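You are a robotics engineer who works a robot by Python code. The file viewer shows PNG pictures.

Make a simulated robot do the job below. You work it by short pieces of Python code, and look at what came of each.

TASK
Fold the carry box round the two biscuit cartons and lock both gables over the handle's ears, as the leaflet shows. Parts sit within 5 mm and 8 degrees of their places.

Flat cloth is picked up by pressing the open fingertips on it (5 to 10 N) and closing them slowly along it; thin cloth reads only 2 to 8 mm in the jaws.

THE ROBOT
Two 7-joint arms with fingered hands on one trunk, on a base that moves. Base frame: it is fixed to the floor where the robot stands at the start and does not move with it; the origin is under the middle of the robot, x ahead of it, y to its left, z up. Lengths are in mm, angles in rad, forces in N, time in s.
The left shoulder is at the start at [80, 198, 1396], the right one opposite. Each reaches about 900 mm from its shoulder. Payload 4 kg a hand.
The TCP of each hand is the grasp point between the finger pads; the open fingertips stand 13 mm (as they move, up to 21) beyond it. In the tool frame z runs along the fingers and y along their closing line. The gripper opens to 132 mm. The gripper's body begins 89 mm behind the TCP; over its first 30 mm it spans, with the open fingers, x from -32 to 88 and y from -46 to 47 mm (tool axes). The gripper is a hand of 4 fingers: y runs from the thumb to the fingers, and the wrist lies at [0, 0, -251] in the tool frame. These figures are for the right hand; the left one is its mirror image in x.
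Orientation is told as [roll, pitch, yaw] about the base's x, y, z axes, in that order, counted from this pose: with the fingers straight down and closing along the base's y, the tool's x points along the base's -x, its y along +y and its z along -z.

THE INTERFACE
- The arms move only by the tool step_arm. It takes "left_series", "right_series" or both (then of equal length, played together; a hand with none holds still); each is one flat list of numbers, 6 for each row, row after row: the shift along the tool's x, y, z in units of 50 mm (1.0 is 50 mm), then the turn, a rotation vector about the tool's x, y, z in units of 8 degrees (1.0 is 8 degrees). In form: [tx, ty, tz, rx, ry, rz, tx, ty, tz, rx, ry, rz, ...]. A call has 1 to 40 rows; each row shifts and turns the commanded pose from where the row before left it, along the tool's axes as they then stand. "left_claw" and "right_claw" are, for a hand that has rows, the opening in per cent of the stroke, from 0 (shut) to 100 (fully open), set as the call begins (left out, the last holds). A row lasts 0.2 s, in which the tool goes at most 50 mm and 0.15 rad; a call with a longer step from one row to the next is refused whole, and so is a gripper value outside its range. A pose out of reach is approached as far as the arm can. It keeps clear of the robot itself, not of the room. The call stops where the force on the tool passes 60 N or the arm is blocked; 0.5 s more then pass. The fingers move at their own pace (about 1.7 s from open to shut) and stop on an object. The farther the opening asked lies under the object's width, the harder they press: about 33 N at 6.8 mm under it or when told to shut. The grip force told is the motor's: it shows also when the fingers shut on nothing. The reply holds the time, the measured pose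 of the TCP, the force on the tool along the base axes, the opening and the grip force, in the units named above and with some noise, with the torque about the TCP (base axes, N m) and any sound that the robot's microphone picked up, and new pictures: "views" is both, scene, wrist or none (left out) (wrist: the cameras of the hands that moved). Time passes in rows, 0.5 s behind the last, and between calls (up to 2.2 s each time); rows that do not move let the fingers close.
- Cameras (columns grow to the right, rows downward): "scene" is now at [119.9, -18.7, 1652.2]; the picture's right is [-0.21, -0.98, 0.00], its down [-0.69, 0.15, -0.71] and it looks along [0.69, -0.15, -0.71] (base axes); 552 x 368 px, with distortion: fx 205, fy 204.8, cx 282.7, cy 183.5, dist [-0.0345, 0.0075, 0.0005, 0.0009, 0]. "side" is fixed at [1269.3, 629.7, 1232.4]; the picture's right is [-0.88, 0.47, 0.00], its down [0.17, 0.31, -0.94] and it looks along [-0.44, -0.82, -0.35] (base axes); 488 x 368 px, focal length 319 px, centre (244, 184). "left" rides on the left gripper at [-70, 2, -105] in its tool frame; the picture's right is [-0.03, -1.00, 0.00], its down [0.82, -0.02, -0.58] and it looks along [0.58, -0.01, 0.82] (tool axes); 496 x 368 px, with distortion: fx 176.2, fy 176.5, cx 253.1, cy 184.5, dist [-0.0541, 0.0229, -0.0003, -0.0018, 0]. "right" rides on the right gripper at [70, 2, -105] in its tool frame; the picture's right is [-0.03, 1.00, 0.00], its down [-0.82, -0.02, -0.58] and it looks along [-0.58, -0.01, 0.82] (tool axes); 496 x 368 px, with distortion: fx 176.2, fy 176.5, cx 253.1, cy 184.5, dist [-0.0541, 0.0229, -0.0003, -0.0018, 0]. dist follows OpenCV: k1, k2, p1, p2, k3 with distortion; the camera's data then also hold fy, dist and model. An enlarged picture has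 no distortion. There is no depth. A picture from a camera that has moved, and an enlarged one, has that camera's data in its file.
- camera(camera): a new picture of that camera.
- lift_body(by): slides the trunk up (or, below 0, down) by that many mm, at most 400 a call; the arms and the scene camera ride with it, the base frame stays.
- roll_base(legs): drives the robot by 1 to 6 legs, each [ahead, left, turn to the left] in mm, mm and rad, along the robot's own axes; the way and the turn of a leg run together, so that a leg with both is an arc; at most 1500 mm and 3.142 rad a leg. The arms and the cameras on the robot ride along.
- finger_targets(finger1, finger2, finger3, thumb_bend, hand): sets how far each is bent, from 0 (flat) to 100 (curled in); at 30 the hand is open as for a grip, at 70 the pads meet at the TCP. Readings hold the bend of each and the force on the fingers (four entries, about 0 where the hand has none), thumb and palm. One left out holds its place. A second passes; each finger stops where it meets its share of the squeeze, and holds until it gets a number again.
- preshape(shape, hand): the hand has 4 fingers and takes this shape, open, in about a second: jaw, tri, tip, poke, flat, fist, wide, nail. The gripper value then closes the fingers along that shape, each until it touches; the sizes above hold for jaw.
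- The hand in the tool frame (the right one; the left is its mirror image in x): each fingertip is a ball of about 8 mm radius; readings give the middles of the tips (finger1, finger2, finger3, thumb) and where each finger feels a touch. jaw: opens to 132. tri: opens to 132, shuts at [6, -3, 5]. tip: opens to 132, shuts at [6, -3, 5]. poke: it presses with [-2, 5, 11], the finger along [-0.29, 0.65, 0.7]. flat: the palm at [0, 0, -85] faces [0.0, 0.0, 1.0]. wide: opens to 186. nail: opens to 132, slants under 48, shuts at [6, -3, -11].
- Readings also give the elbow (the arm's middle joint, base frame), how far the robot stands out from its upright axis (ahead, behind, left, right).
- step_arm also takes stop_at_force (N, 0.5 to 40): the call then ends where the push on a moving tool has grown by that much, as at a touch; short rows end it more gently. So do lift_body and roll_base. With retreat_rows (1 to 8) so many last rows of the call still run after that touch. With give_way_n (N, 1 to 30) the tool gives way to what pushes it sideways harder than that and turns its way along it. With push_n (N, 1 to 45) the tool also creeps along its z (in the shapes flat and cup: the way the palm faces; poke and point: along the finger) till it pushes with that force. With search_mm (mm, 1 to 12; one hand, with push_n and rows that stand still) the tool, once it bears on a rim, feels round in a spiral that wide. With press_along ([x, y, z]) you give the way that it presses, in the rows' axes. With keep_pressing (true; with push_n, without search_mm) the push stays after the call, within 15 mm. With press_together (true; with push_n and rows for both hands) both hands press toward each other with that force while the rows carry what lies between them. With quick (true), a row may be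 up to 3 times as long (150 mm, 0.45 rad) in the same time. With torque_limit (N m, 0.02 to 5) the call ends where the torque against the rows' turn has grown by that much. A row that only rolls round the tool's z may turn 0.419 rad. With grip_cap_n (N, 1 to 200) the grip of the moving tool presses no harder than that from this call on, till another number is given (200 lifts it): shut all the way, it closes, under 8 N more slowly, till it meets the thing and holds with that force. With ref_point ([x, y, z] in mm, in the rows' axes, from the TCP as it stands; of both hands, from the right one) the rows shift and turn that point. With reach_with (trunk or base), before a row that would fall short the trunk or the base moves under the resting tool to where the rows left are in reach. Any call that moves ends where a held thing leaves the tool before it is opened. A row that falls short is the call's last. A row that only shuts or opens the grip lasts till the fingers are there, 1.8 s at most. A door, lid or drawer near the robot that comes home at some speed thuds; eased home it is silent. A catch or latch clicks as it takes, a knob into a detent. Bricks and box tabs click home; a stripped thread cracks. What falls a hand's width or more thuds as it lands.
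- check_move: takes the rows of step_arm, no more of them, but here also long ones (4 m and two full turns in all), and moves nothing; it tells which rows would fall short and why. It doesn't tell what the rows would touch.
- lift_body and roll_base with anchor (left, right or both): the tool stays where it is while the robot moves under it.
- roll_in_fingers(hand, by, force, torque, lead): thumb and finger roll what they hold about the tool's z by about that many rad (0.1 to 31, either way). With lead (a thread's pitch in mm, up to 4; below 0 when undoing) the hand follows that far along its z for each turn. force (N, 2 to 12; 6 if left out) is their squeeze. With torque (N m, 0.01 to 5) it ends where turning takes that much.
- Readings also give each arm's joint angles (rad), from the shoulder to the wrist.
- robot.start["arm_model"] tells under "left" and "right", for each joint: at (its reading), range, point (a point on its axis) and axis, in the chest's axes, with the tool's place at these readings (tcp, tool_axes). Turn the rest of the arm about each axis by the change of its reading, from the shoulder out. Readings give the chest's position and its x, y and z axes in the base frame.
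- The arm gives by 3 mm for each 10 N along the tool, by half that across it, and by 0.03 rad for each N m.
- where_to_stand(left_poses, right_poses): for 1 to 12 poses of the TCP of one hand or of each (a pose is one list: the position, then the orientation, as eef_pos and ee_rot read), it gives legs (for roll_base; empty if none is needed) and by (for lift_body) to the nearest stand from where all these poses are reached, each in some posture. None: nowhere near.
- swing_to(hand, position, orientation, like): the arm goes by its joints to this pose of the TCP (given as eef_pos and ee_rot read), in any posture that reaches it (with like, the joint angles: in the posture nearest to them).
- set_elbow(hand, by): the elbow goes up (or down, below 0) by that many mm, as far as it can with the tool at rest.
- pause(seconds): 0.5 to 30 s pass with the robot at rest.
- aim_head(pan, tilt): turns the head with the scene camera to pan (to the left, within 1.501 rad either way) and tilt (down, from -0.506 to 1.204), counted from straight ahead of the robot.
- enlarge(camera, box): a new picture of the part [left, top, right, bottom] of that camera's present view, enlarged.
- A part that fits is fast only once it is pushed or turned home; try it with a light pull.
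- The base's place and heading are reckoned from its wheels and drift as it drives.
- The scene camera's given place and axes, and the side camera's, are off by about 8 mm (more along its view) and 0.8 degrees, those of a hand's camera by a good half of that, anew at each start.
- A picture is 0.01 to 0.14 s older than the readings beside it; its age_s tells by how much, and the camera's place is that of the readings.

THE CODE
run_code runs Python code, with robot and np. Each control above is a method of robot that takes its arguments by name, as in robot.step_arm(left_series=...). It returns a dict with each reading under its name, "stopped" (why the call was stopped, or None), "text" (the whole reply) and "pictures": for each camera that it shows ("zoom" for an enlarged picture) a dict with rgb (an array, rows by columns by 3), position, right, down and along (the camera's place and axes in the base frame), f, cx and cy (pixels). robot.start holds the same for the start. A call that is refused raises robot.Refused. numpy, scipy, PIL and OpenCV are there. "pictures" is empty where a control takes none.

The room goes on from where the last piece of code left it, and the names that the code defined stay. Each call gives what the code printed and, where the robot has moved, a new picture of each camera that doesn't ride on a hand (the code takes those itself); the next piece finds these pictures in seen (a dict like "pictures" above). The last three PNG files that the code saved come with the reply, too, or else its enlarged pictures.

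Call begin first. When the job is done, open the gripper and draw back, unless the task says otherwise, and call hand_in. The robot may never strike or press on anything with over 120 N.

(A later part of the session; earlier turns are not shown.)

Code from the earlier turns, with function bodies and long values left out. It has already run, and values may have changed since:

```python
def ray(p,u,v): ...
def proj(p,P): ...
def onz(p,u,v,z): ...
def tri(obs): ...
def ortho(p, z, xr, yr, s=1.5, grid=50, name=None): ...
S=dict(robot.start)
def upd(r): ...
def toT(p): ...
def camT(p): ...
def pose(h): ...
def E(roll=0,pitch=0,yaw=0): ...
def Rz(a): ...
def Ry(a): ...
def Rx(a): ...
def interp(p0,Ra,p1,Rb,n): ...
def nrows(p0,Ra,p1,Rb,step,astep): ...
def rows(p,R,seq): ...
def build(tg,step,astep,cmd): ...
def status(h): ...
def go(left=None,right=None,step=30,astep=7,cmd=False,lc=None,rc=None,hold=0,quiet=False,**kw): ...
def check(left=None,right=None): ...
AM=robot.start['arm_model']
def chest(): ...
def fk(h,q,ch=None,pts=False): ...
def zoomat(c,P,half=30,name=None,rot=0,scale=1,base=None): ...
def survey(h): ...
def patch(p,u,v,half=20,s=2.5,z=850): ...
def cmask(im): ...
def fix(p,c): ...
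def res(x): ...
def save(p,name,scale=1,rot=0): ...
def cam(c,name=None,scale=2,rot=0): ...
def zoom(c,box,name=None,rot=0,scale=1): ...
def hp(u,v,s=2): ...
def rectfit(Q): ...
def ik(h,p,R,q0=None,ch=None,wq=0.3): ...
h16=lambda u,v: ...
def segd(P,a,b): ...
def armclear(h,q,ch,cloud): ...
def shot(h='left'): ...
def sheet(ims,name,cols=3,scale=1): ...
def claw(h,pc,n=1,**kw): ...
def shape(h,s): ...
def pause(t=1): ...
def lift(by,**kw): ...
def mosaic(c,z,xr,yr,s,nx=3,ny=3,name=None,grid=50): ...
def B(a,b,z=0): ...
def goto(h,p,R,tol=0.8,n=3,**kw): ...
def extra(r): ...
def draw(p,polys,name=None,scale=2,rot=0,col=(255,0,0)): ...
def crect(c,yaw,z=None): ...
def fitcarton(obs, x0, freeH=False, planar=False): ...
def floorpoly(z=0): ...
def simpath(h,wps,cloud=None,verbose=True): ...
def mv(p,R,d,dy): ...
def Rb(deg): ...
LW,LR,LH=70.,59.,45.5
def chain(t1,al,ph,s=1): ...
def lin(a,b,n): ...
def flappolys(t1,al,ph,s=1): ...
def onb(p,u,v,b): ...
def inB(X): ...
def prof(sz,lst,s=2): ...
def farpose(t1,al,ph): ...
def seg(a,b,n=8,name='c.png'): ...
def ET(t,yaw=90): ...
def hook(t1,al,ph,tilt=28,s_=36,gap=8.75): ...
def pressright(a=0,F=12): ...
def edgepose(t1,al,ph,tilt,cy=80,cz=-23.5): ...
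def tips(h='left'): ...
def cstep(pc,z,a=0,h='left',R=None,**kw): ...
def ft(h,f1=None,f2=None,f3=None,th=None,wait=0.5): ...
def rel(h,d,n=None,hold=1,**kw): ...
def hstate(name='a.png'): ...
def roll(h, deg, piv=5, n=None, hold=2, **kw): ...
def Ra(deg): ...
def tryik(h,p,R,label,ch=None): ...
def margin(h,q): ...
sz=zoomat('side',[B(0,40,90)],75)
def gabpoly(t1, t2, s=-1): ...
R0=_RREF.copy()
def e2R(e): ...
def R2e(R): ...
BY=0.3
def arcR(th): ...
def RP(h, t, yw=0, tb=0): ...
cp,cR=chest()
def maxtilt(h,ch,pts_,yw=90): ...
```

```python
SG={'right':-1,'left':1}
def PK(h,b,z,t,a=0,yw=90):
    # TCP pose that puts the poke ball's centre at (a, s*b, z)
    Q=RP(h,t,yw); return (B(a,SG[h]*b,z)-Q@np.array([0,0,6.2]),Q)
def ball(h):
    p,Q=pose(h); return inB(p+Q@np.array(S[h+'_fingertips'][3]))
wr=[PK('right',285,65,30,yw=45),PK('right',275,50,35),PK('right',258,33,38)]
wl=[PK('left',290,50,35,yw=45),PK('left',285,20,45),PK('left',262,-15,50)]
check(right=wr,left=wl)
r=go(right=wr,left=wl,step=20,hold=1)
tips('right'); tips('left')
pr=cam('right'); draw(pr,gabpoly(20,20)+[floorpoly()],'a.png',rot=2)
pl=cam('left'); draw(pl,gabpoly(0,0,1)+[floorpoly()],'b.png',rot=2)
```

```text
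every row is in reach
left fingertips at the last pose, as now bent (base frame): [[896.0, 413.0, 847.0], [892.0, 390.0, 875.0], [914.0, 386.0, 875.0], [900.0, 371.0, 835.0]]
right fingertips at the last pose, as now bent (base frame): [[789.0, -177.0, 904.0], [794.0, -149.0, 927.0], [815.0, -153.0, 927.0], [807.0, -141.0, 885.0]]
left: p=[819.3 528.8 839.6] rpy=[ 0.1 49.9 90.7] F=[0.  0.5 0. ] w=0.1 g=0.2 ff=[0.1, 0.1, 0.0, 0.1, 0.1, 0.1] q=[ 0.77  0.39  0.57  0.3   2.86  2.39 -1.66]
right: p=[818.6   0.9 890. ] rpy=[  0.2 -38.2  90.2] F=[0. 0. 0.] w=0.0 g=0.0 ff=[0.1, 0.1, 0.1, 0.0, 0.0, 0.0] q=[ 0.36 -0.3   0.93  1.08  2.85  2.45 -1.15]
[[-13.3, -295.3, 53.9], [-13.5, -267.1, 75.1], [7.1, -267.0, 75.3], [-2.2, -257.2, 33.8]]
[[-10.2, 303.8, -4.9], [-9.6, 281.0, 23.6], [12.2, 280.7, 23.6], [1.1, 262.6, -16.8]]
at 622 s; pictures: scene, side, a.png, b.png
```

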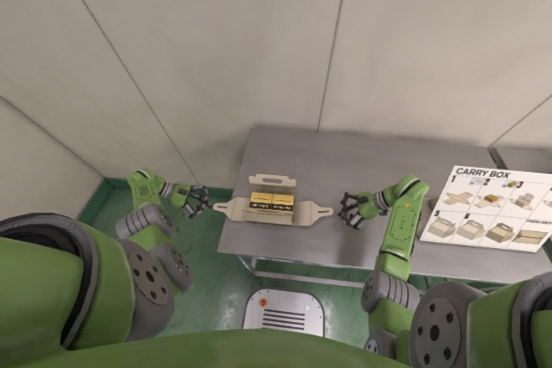

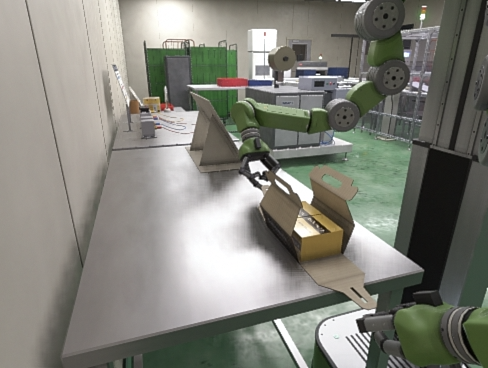

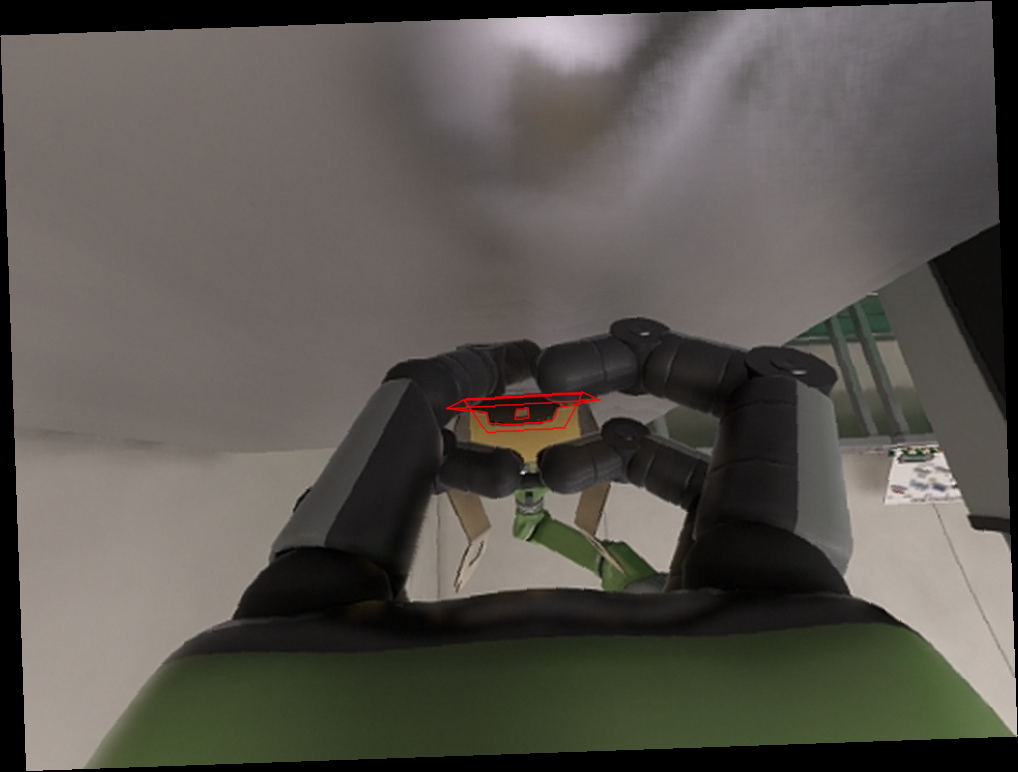

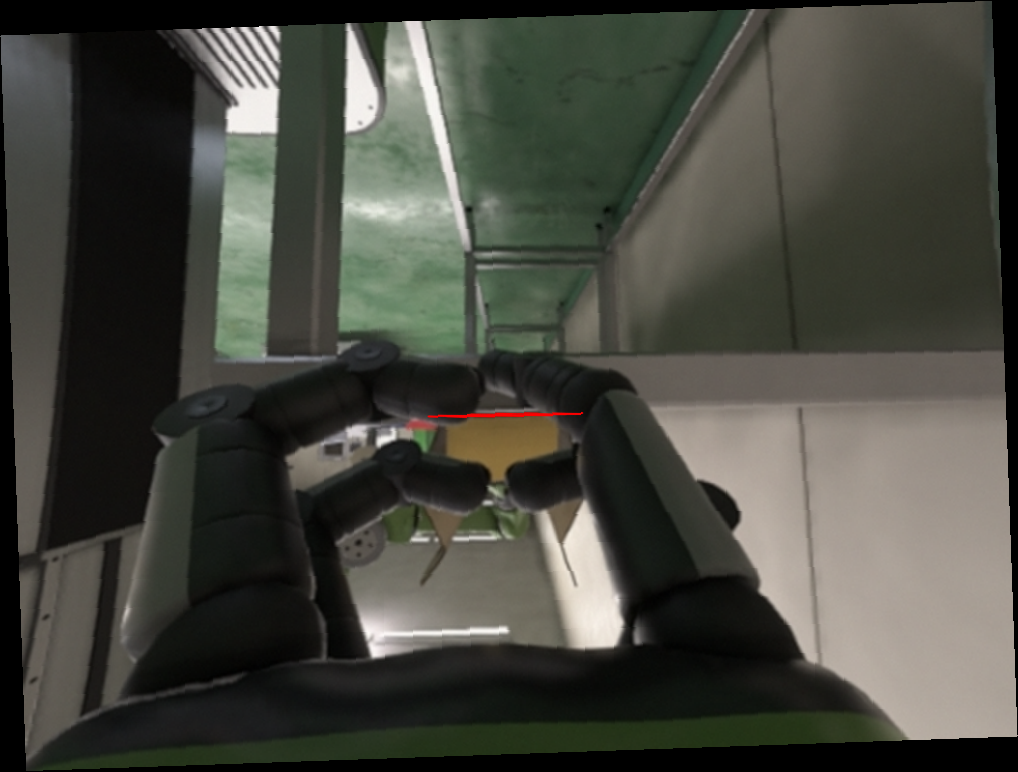

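```python
def arcpt(psi,rad,off=9.3):
    c,s_=np.cos(np.radians(psi)),np.sin(np.radians(psi))
    return 85.5+rad*c+off*s_, -0.75+rad*s_-off*c
r=go(right=[PK('right',220,32,38)],left=[PK('left',224,-15,50)],step=8,hold=1)
print(ball('left'),ball('right'))
r=go(left=[PK('left',*arcpt(p_,139),50-p_*0.4) for p_ in (0,4,8,12,16,20,24)],step=12,hold=1)
print(ball('left'),ball('right'))
z=zoomat('scene',[B(0,-280),B(0,280),B(0,0,150)],8); draw(z,gabpoly(20,20)+gabpoly(20,29,1)+[floorpoly()],'c.png',scale=2)
z=zoomat('side',[B(0,-100),B(0,280),B(0,0,170)],15); draw(z,gabpoly(20,29,1)+[floorpoly()],'b.png',scale=2)
```

```text
left: p=[818.  488.8 841. ] rpy=[-0.1 50.1 90.2] F=[-0.3 -0.2 -0.9] w=0.1 g=0.0 ff=[0.0, 0.0, 0.0, 0.1, 0.0, 0.1] q=[ 0.7   0.16  0.8   0.39  2.85  2.48 -1.62]
right: p=[820.3  35.8 889.9] rpy=[ -0.2 -38.   90.4] F=[-0.2 -0.8  0.5] w=0.0 g=0.1 ff=[0.0, 0.0, 0.1, 0.0, 0.0, 0.0] q=[ 0.26 -0.28  0.83  1.25  2.87  2.47 -1.03]
[ -0.42 222.5  -15.4 ] [  -0.24 -222.28   33.71]
left: p=[819.7 482.8 903.3] rpy=[ 0.  40.3 90.3] F=[-1.  -1.8 -0.6] w=0.1 g=0.1 ff=[0.0, 0.0, 0.0, 0.1, 0.3, 0.0] q=[ 0.64 -0.11  1.18  0.53  2.65  2.63 -1.59]
[  1.03 217.85  47.47] [  -0.09 -222.55   33.51]
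at 625 s; pictures: scene, side, c.png, b.png
```

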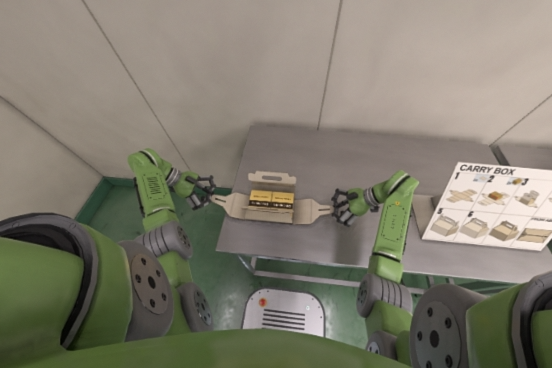

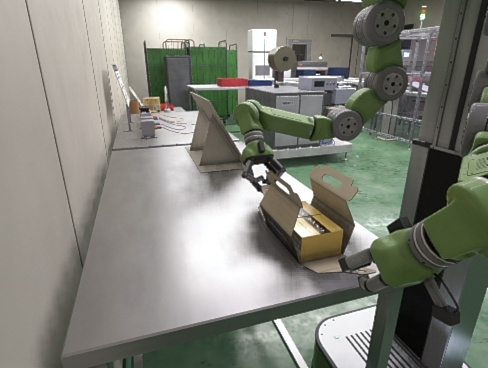

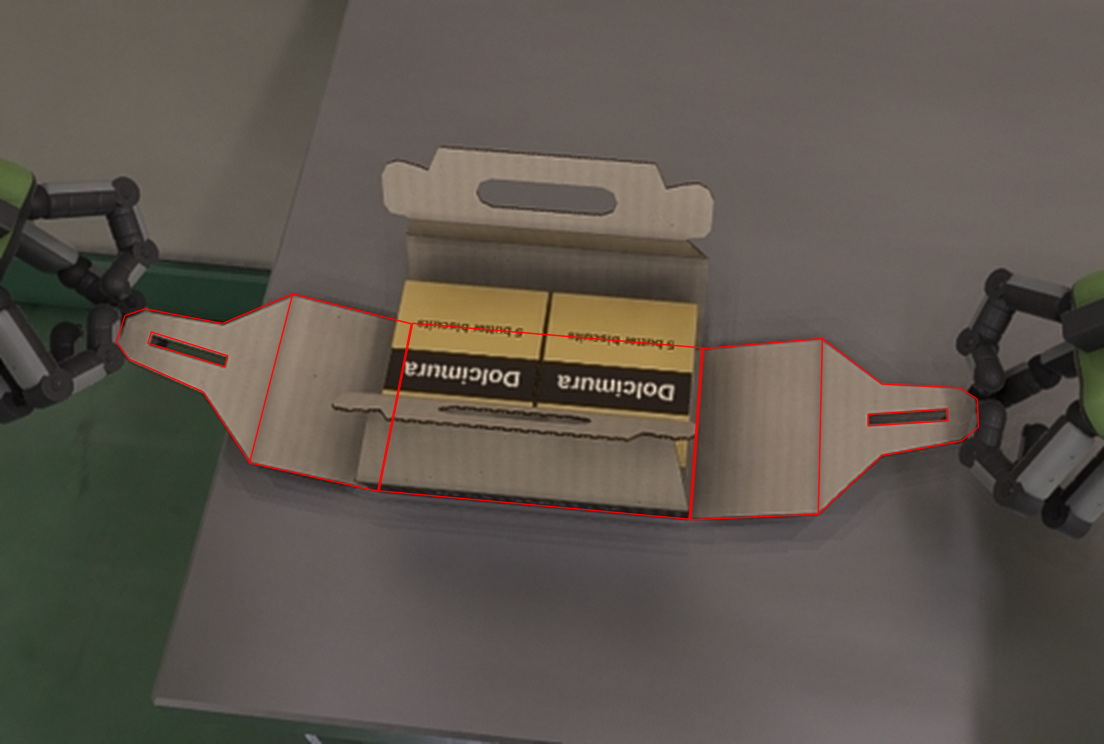

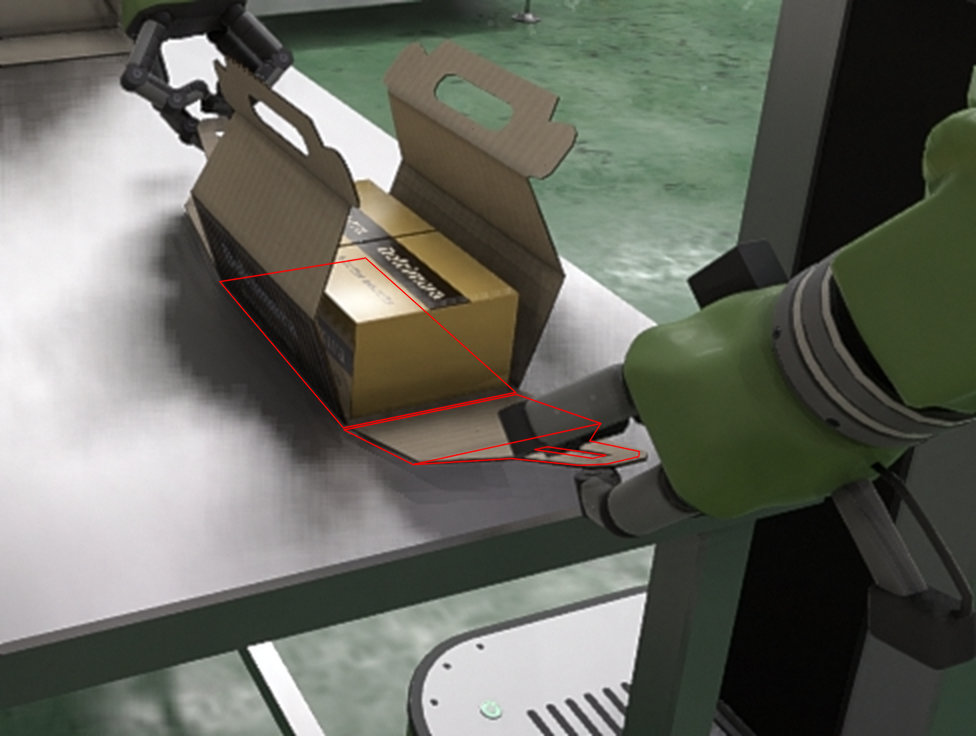

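```python
ps_=(24,28,32,36,40,44,48,52)
r=go(left=[PK('left',*arcpt(p_,138.5),40) for p_ in ps_],right=[PK('right',*arcpt(p_,138.5),36) for p_ in ps_],step=12,hold=1)
print(ball('left'),ball('right'))
z=zoomat('scene',[B(0,-240),B(0,240),B(0,0,150)],8); draw(z,gabpoly(45,59)+gabpoly(44,60,1)+[floorpoly()],'c.png',scale=2)
z=zoomat('side',[B(0,-100),B(0,240),B(0,0,190)],15); draw(z,gabpoly(44,60,1)+[floorpoly()],'b.png',scale=2)
```

```text
left: p=[817.9 443.  959.2] rpy=[ 0.1 40.1 90.5] F=[0.3 0.5 0. ] w=0.1 g=0.1 ff=[0.0, 0.0, 0.0, 0.0, 0.4, 0.0] q=[ 0.57 -0.28  1.43  0.57  2.57  2.79 -1.58]
right: p=[821.7  80.5 957.4] rpy=[  0.2 -36.2  90.1] F=[-0.8 -0.2 -1. ] w=0.0 g=0.0 ff=[0.1, 0.1, 0.0, 0.0, 0.4, 0.0] q=[ 0.13 -0.33  0.98  1.35  2.74  2.63 -0.92]
[ -0.97 178.13 103.36] [   1.38 -177.78  101.1 ]
at 628 s; pictures: scene, side, c.png, b.png
```

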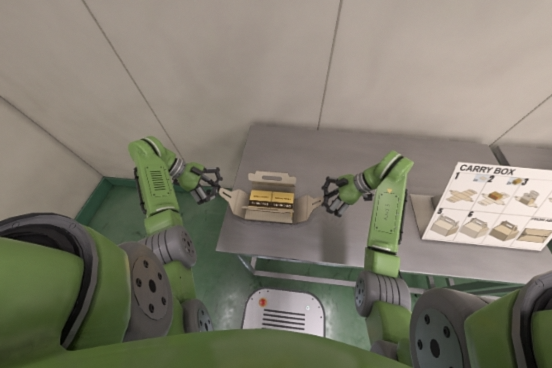

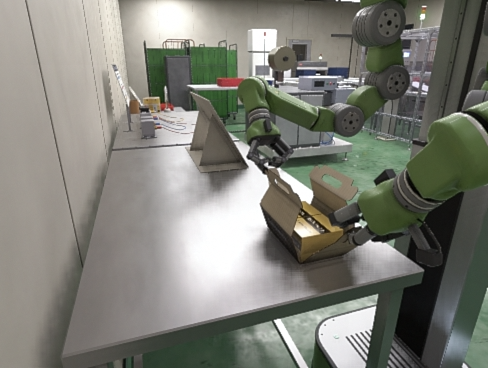

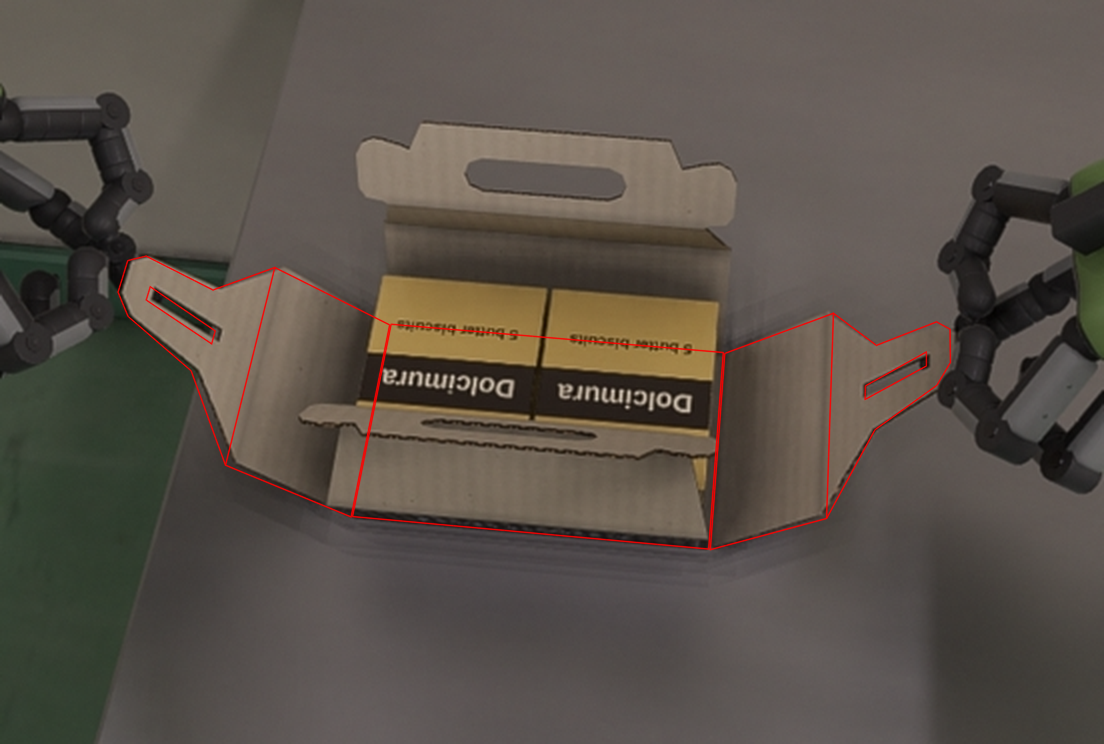

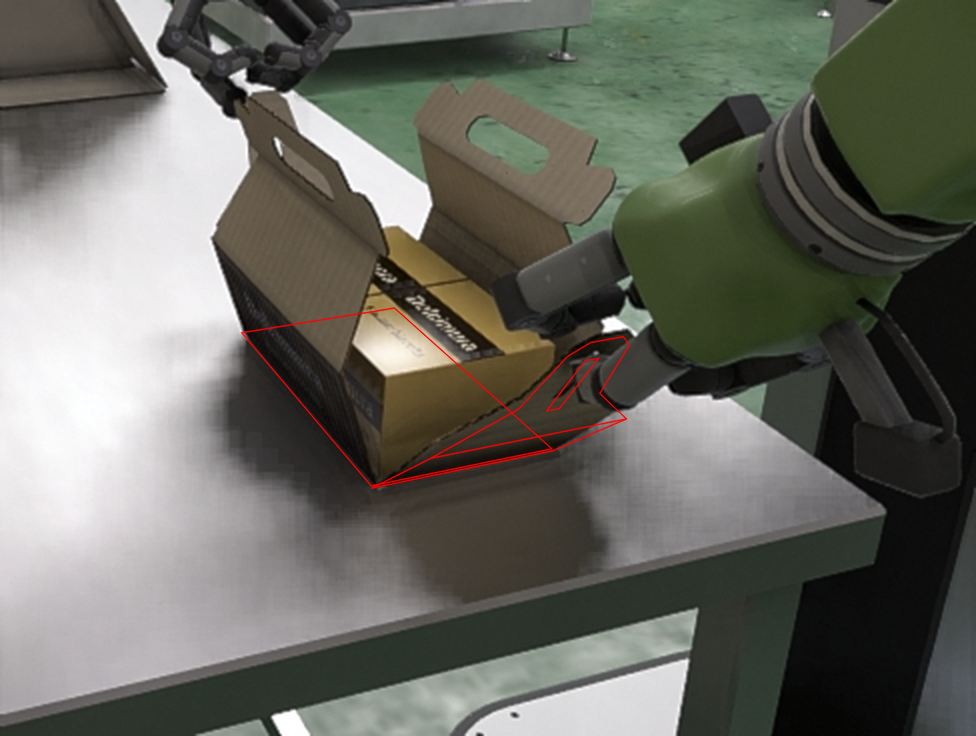

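```python
path=[(56,138),(60,138),(64,137.5),(68,137),(72,136),(75,130),(77,122),(79,114),(80.5,106)]
wl=[PK('left',*arcpt(*x),40) for x in path]; wr=[PK('right',*arcpt(*x),35) for x in path]
check(left=wl,right=wr)
r=go(left=wl,right=wr,step=6,hold=1)
print(ball('left'),ball('right'))
z=zoomat('scene',[B(0,-200),B(0,200),B(0,0,150)],8); draw(z,gabpoly(75,90)+gabpoly(75,90,1)+[floorpoly()],'c.png',scale=2)
z=zoomat('side',[B(0,-100),B(0,200),B(0,0,190)],15); draw(z,gabpoly(75,90,1)+[floorpoly()],'b.png',scale=2)
```

```text
every row is in reach
left fingertips at the last pose, as now bent (base frame): [[869.0, 263.0, 972.0], [864.0, 236.0, 995.0], [886.0, 232.0, 995.0], [873.0, 224.0, 954.0]]
right fingertips at the last pose, as now bent (base frame): [[817.0, -32.0, 975.0], [822.0, -3.0, 996.0], [842.0, -7.0, 996.0], [834.0, 2.0, 953.0]]
left: p=[819.5 377.3 957.3] rpy=[ 0.2 40.2 90.4] F=[0.4 1.1 0. ] w=0.1 g=0.1 ff=[0.0, 0.0, 0.1, 0.0, 0.3, 0.0] q=[ 0.43 -0.39  1.33  0.86  2.7   2.7  -1.33]
right: p=[819.  146.6 958. ] rpy=[ -0.1 -34.9  90.3] F=[ 0.4 -0.4  0.2] w=0.0 g=0.1 ff=[0.1, 0.1, 0.0, 0.0, 0.3, 0.0] q=[-0.06 -0.3   0.89  1.43  2.84  2.45 -0.63]
[  1.64 111.9  101.22] [  -1.01 -111.71  101.63]
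at 632 s; pictures: scene, side, c.png, b.png
```

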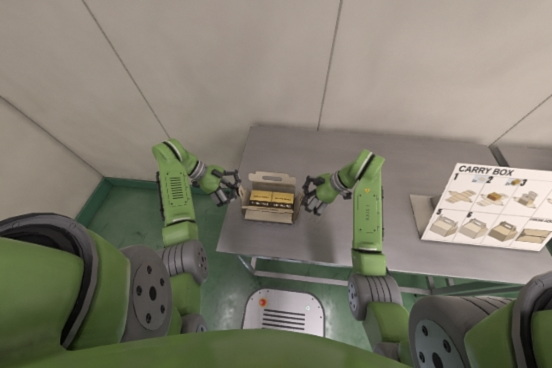

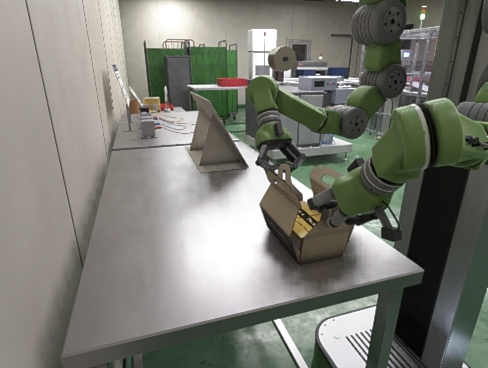

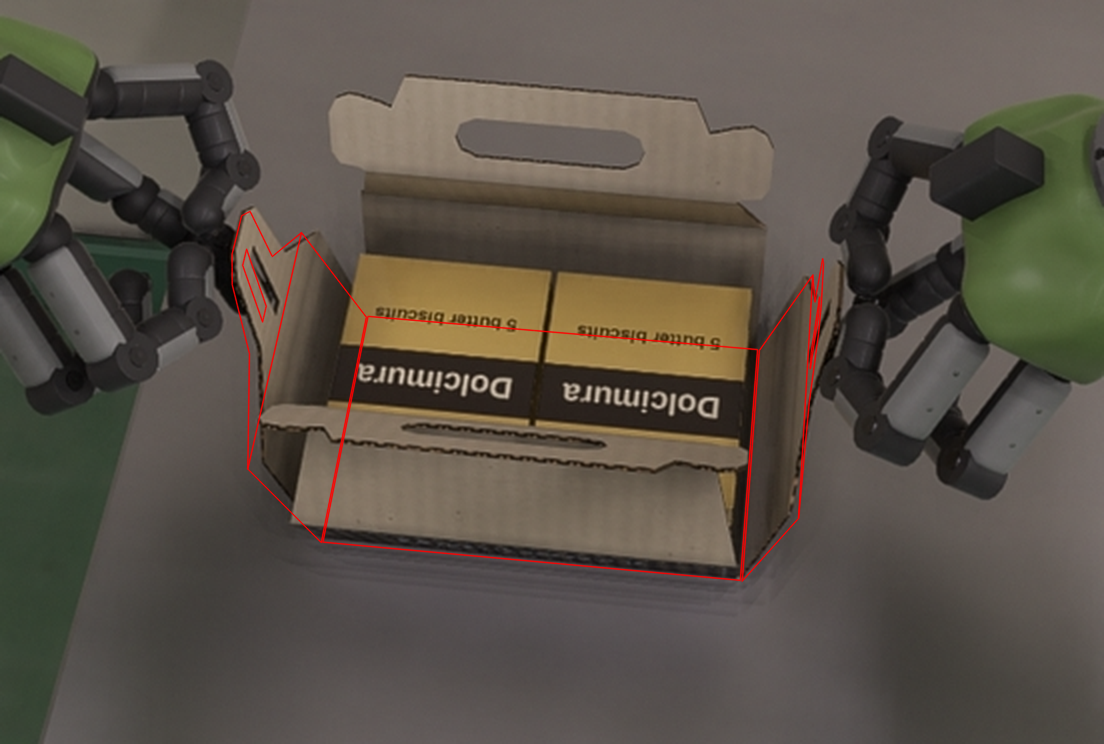

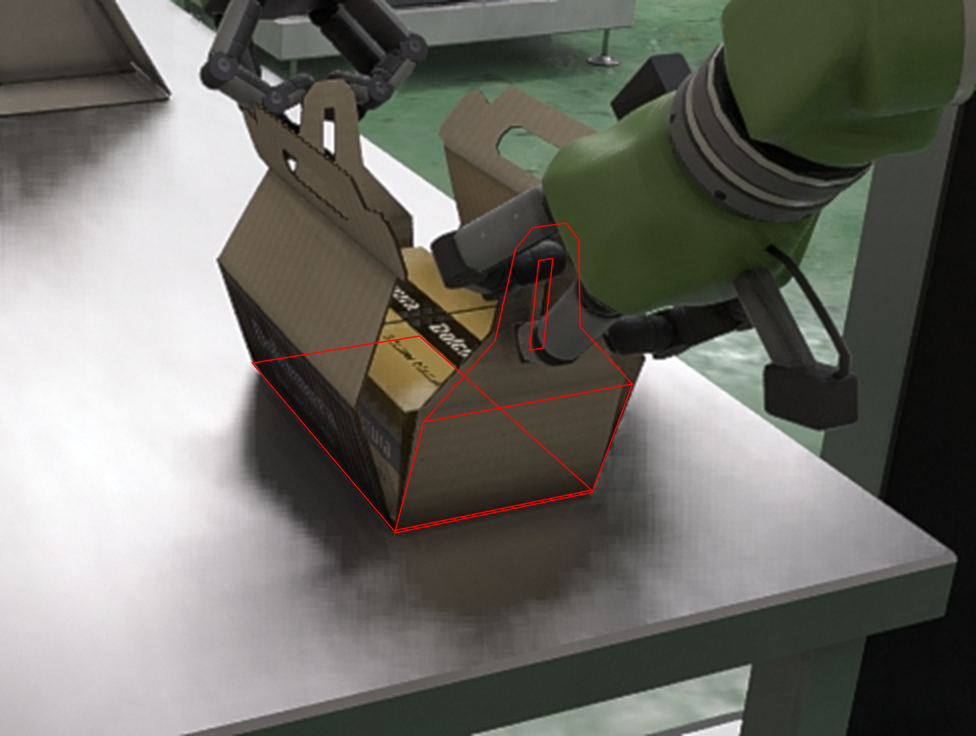

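```python
pth=[(107,96),(102,91),(97,87),(93,85),(90,85)]
r=go(left=[PK('left',b_,z_,40) for b_,z_ in pth],right=[PK('right',b_,z_,35) for b_,z_ in pth],step=4,hold=3)
print(ball('left'),ball('right'))
z=zoomat('scene',[B(0,-150),B(0,150),B(0,0,160)],8); draw(z,gabpoly(92,98)+gabpoly(92,98,1)+[floorpoly()],'c.png',scale=2)
z=zoomat('side',[B(0,-100),B(0,150),B(0,0,190)],15); draw(z,gabpoly(92,98,1)+[floorpoly()],'b.png',scale=2)
pr=cam('right'); draw(pr,gabpoly(92,98)+[floorpoly()],'a.png',rot=180)
```

```text
left: p=[819.6 356.3 941. ] rpy=[-0.5 39.6 90.1] F=[-1.1 -0.4  1.3] w=0.1 g=0.1 ff=[0.1, 0.0, 0.0, 0.1, 0.7, 0.0] q=[ 0.37 -0.44  1.34  0.9   2.79  2.6  -1.21]
right: p=[822.  166.8 943.5] rpy=[ -0.2 -34.9  90.4] F=[ 0.1 -0.9 -0.3] w=0.0 g=0.1 ff=[0.1, 0.0, 0.0, 0.1, 0.4, 0.0] q=[-0.12 -0.25  0.81  1.47  2.87  2.4  -0.55]
[-0.52 91.47 86.05] [  1.57 -91.97  88.2 ]
at 635 s; pictures: scene, side, c.png, b.png, a.png
```

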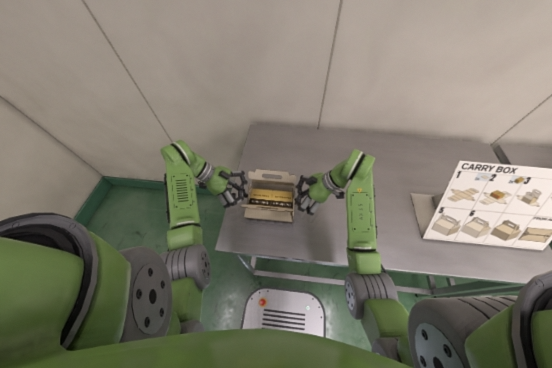

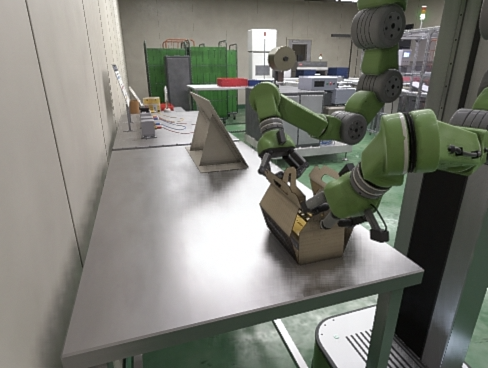

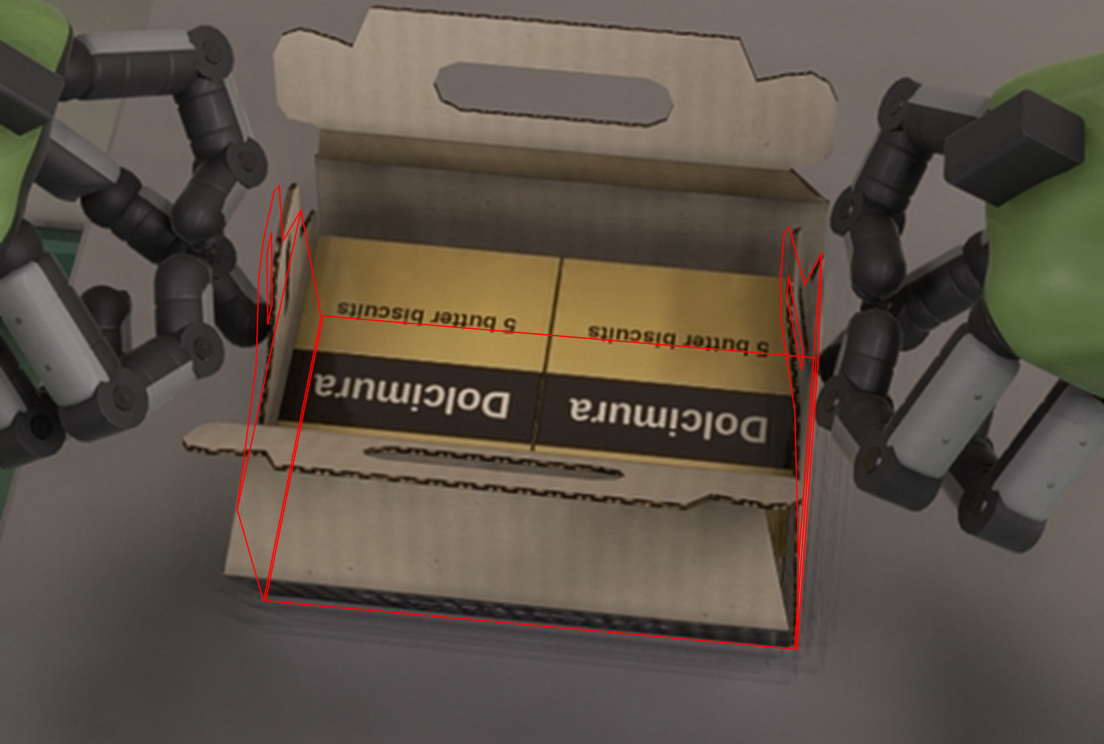

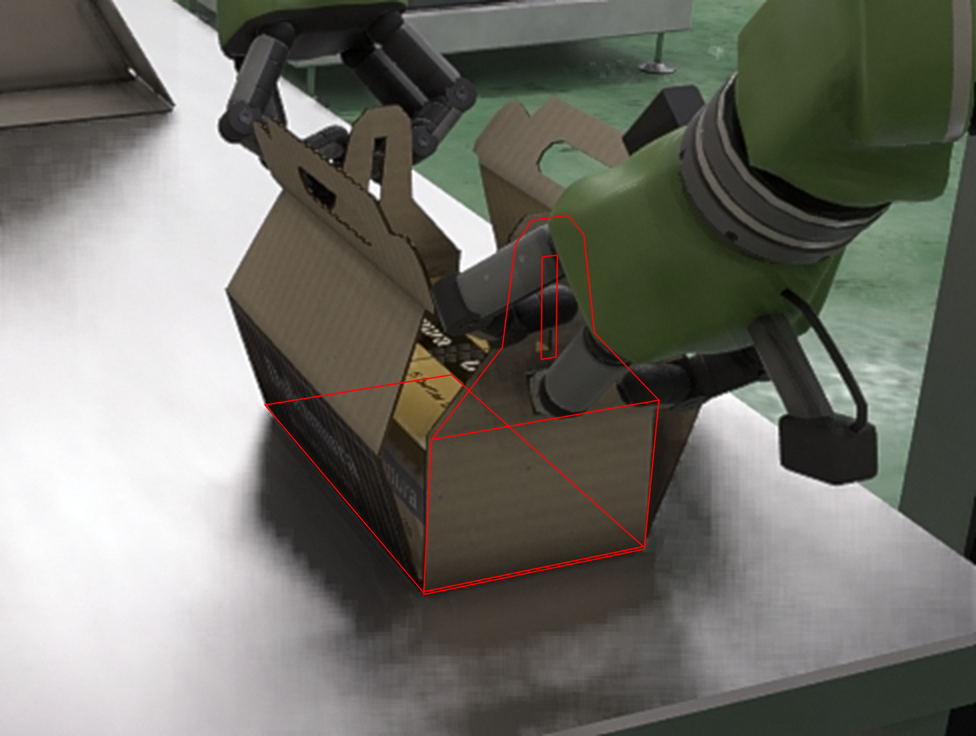

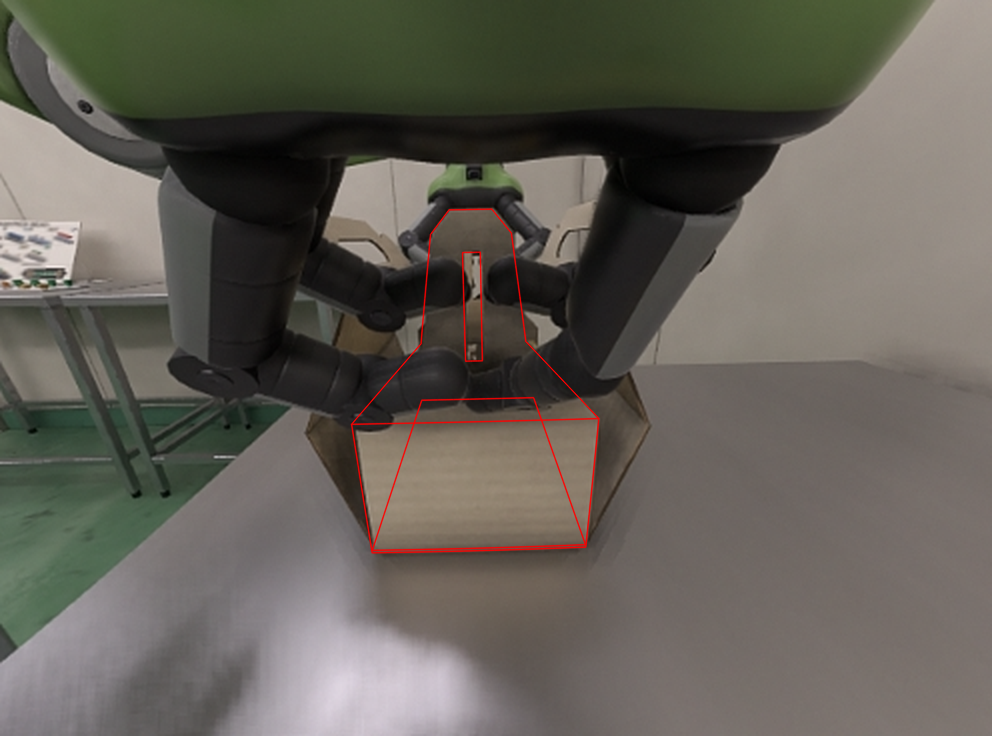

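```python
pause(6); status('left'); status('right')
pth=[(100,88),(115,92),(135,97),(160,100),(200,105)]
r=go(left=[PK('left',b_,z_,40) for b_,z_ in pth],right=[PK('right',b_,z_,35) for b_,z_ in pth],step=8,hold=3)
print(ball('left'),ball('right'))
z=zoomat('scene',[B(0,-200),B(0,200),B(0,0,160)],8); draw(z,gabpoly(60,64)+gabpoly(60,64,1)+[floorpoly()],'c.png',scale=2)
z=zoomat('side',[B(0,-100),B(0,200),B(0,0,190)],15); draw(z,gabpoly(60,64,1)+[floorpoly()],'b.png',scale=2)
pr=cam('right'); draw(pr,gabpoly(60,64)+[floorpoly()],'a.png',rot=180)
```

```text
left: p=[819.6 356.2 940.9] rpy=[-0.5 39.6 90.1] F=[0.6 0.7 0.2] w=0.1 g=0.0 ff=[0.1, 0.0, 0.0, 0.0, 0.3, 0.1] q=[ 0.37 -0.44  1.34  0.9   2.79  2.6  -1.21]
right: p=[822.  166.7 943.5] rpy=[ -0.1 -34.9  90.4] F=[-0.  -1.   0.3] w=0.0 g=0.1 ff=[0.0, 0.0, 0.0, 0.1, 0.3, 0.0] q=[-0.12 -0.25  0.81  1.47  2.87  2.4  -0.55]
left: p=[820.2 465.9 962.7] rpy=[ 0.  40.2 90.1] F=[-0.1 -0.   0.9] w=0.1 g=0.1 ff=[0.0, 0.1, 0.0, 0.1, 0.0, 0.1] q=[ 0.61 -0.22  1.49  0.42  2.53  2.82 -1.67]
right: p=[820.9  59.3 961.4] rpy=[ -0.1 -35.   90.3] F=[ 0.4 -0.   0.2] w=0.0 g=0.1 ff=[0.1, 0.0, 0.0, 0.0, 0.1, 0.0] q=[ 0.18 -0.34  1.04  1.32  2.63  2.74 -1.06]
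[  0.73 201.01 107.37] [   0.52 -199.1   105.61]
at 645 s; pictures: scene, side, c.png, b.png, a.png
```

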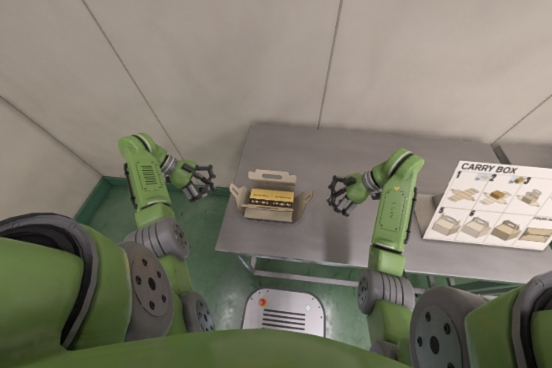

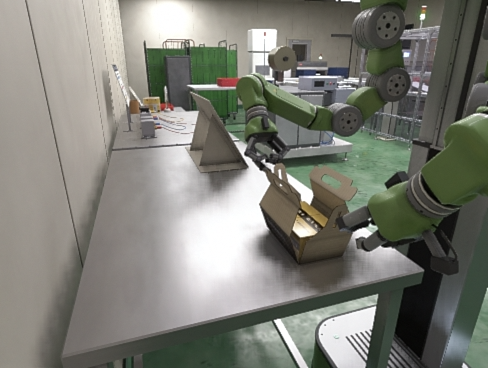

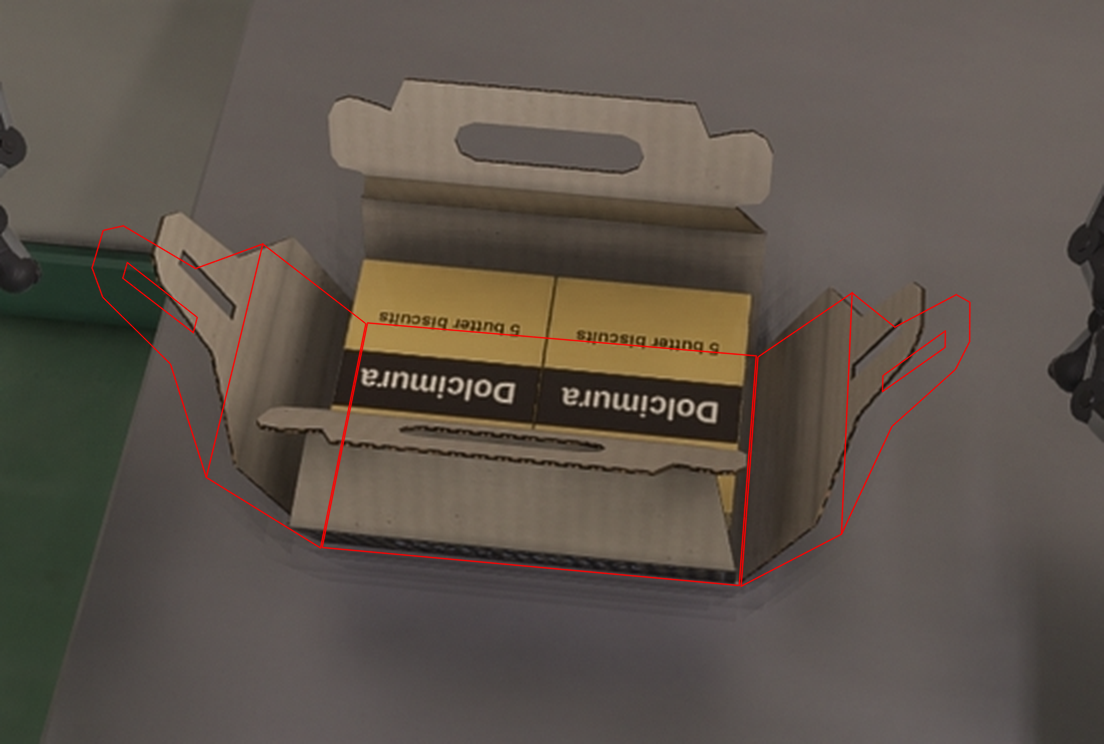

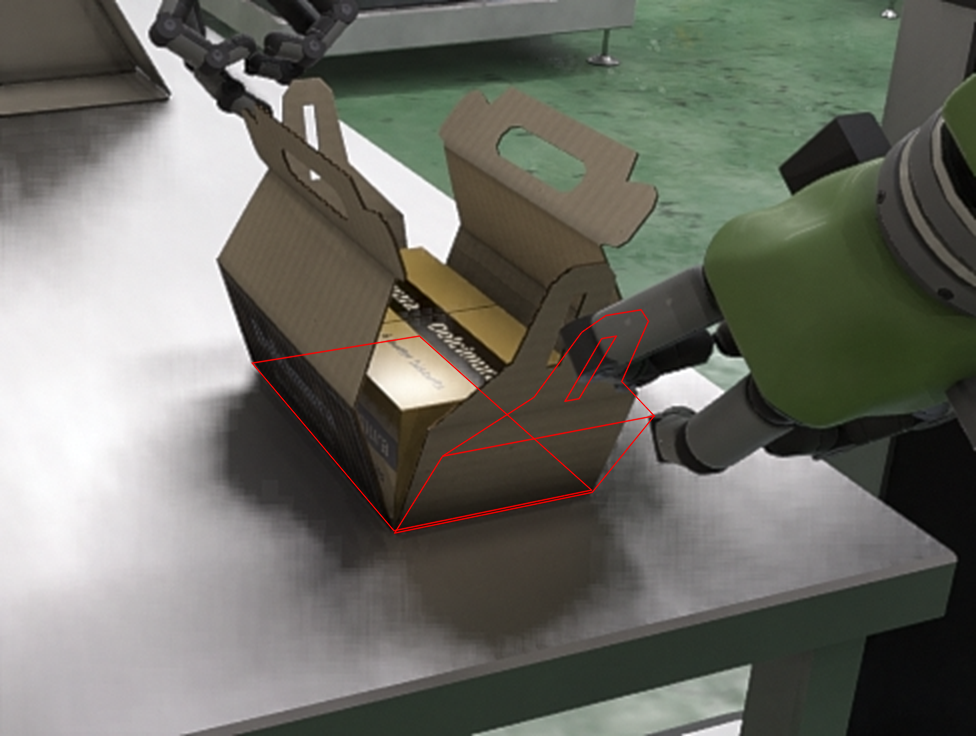

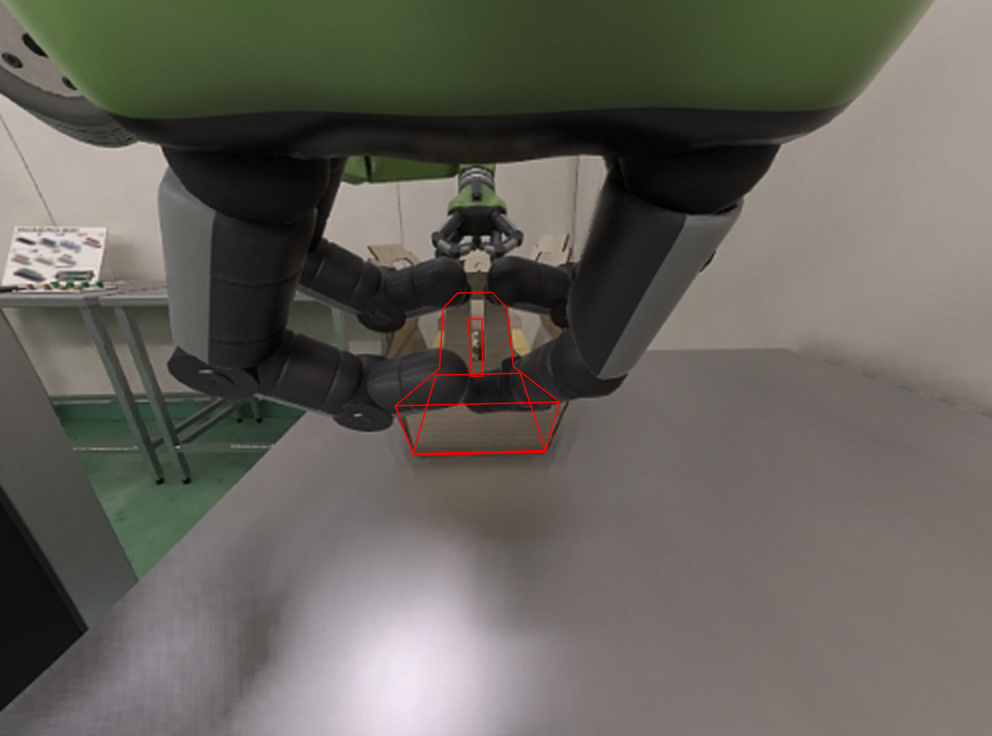

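```python
Rv=E(0,0,90+BY)
r=go(right=[PK('right',215,150,20)],step=15)
shape('right','jaw'); pause(1.5)
claw('right',100,n=2,grip_cap_n=30)
ft('right',10,10,10,10,wait=1)
wr=[(B(0,-200,178),Ra(8)@Rv),(B(0,-130,178),Rv)]
check(right=wr+[(B(0,-58,178),Rv),(B(0,-58,114),Rv)])
r=go(right=wr,step=15,hold=1)
pr=cam('right'); draw(pr,gabpoly(70,73)+[floorpoly()]+flappolys(65,120,60,1)+flappolys(65,120,60,-1),'a.png',rot=180)
sz=zoomat('side',[B(0,-100),B(0,120),B(0,0,190)],15); draw(sz,flappolys(65,120,60,1)+flappolys(65,120,60,-1),'b.png',scale=2)
```

```text
right: p=[ 820.    43.4 1005.5] rpy=[ -0.2 -20.2  90.3] F=[-0.4  0.   0.5] w=0.0 g=0.2 ff=[0.0, 0.0, 0.1, 0.0, 0.1, 0.0] q=[ 0.06 -0.49  1.45  1.12  2.24  2.87 -1.18]
right: p=[ 820.3   43.4 1005.4] rpy=[ -0.2 -20.2  90.3] F=[0.8 0.5 0.3] w=173.6 g=0.0 ff=[0.0, 0.1, 0.0, 0.0, 0.1, 0.0] q=[ 0.06 -0.49  1.45  1.12  2.24  2.87 -1.18]
[9.0, 10.0, 10.0, 11.0]
[[-94.7, -237.2, 152.3], [-95.9, -203.2, 165.7], [93.0, -203.5, 166.0], [92.0, -237.0, 153.2]]
right hand would fall short: row 1 (row 1: joint 3, 6 at its end (1 is at the shoulder); short by 4.0 mm and 0.017 rad; another posture of the arm reaches the last pose; with reach_with the robot looks for a place from which the rows are in reach)
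right fingertips at the last pose, as now bent (base frame): [[746.0, 54.0, 971.0], [752.0, 90.0, 971.0], [939.0, 58.0, 971.0], [933.0, 22.0, 971.0]]
right: p=[ 821.4  133.4 1028.6] rpy=[ 0.   0.1 90.4] F=[ 0.  -0.1  0.1] w=173.6 g=0.0 ff=[0.1, 0.1, 0.1, 0.0, 0.1, 0.0] q=[-0.4  -0.38  1.64  0.8   1.83  2.88 -0.92]
Traceback (most recent call last):
  File "code125", line 10, in <module>
    pr=cam('right'); draw(pr,gabpoly(70,73)+[floorpoly()]+flappolys(65,120,60,1)+flappolys(65,120,60,-1),'a.png',rot=180)
                                                          ~~~~~~~~~^^^^^^^^^^^^^
  File "code56", line 3, in flappolys
    c=chain(t1,al,ph,s); bb=Rz(BY)@np.array([0,1.,0]); out=[]
  File "code55", line 5, in chain
    h0=np.array([s*52.3,0,-0.75]); h1=h0+LW*e_(t1,s); h2=h1+LR*e_(al,s); h3=h2+LH*e_(ph,s)
                                            ~~^^^^^^
TypeError: 'list' object is not callable
at 653 s; pictures: scene, side
```

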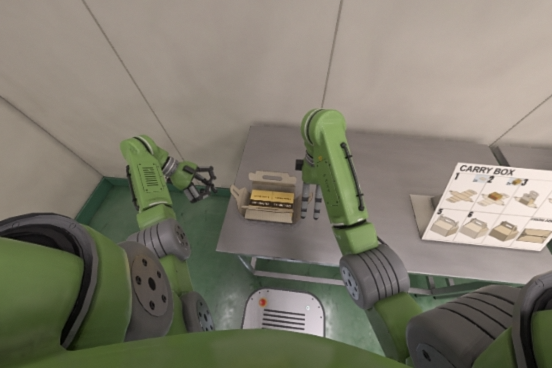

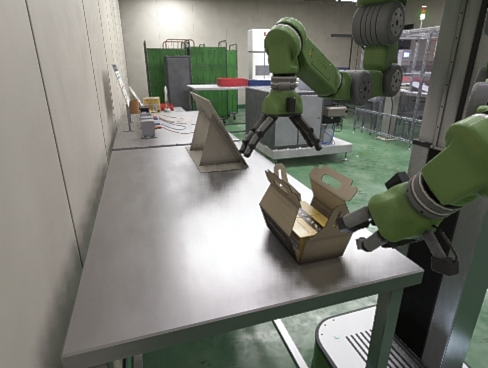

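```python
def e_(t,s=1): return np.array([s*np.cos(np.radians(t)),0,np.sin(np.radians(t))])
print(LW,LR,LH,np.round(R0,1).tolist())
pr=cam('right'); draw(pr,gabpoly(70,73)+[floorpoly()]+flappolys(65,120,60,1)+flappolys(65,120,60,-1),'a.png',rot=180)
sz=zoomat('side',[B(0,-100),B(0,120),B(0,0,190)],15); draw(sz,flappolys(65,120,60,1)+flappolys(65,120,60,-1),'b.png',scale=2)
tips('right')
```

```text
70.0 59.0 45.5 [[-1.0, 0.0, 0.0], [0.0, 1.0, 0.0], [0.0, 0.0, -1.0]]
[[-93.1, -146.7, 182.6], [-94.4, -110.2, 183.4], [94.5, -110.0, 183.0], [93.6, -145.9, 182.6]]
at 653 s; pictures: a.png, b.png
```

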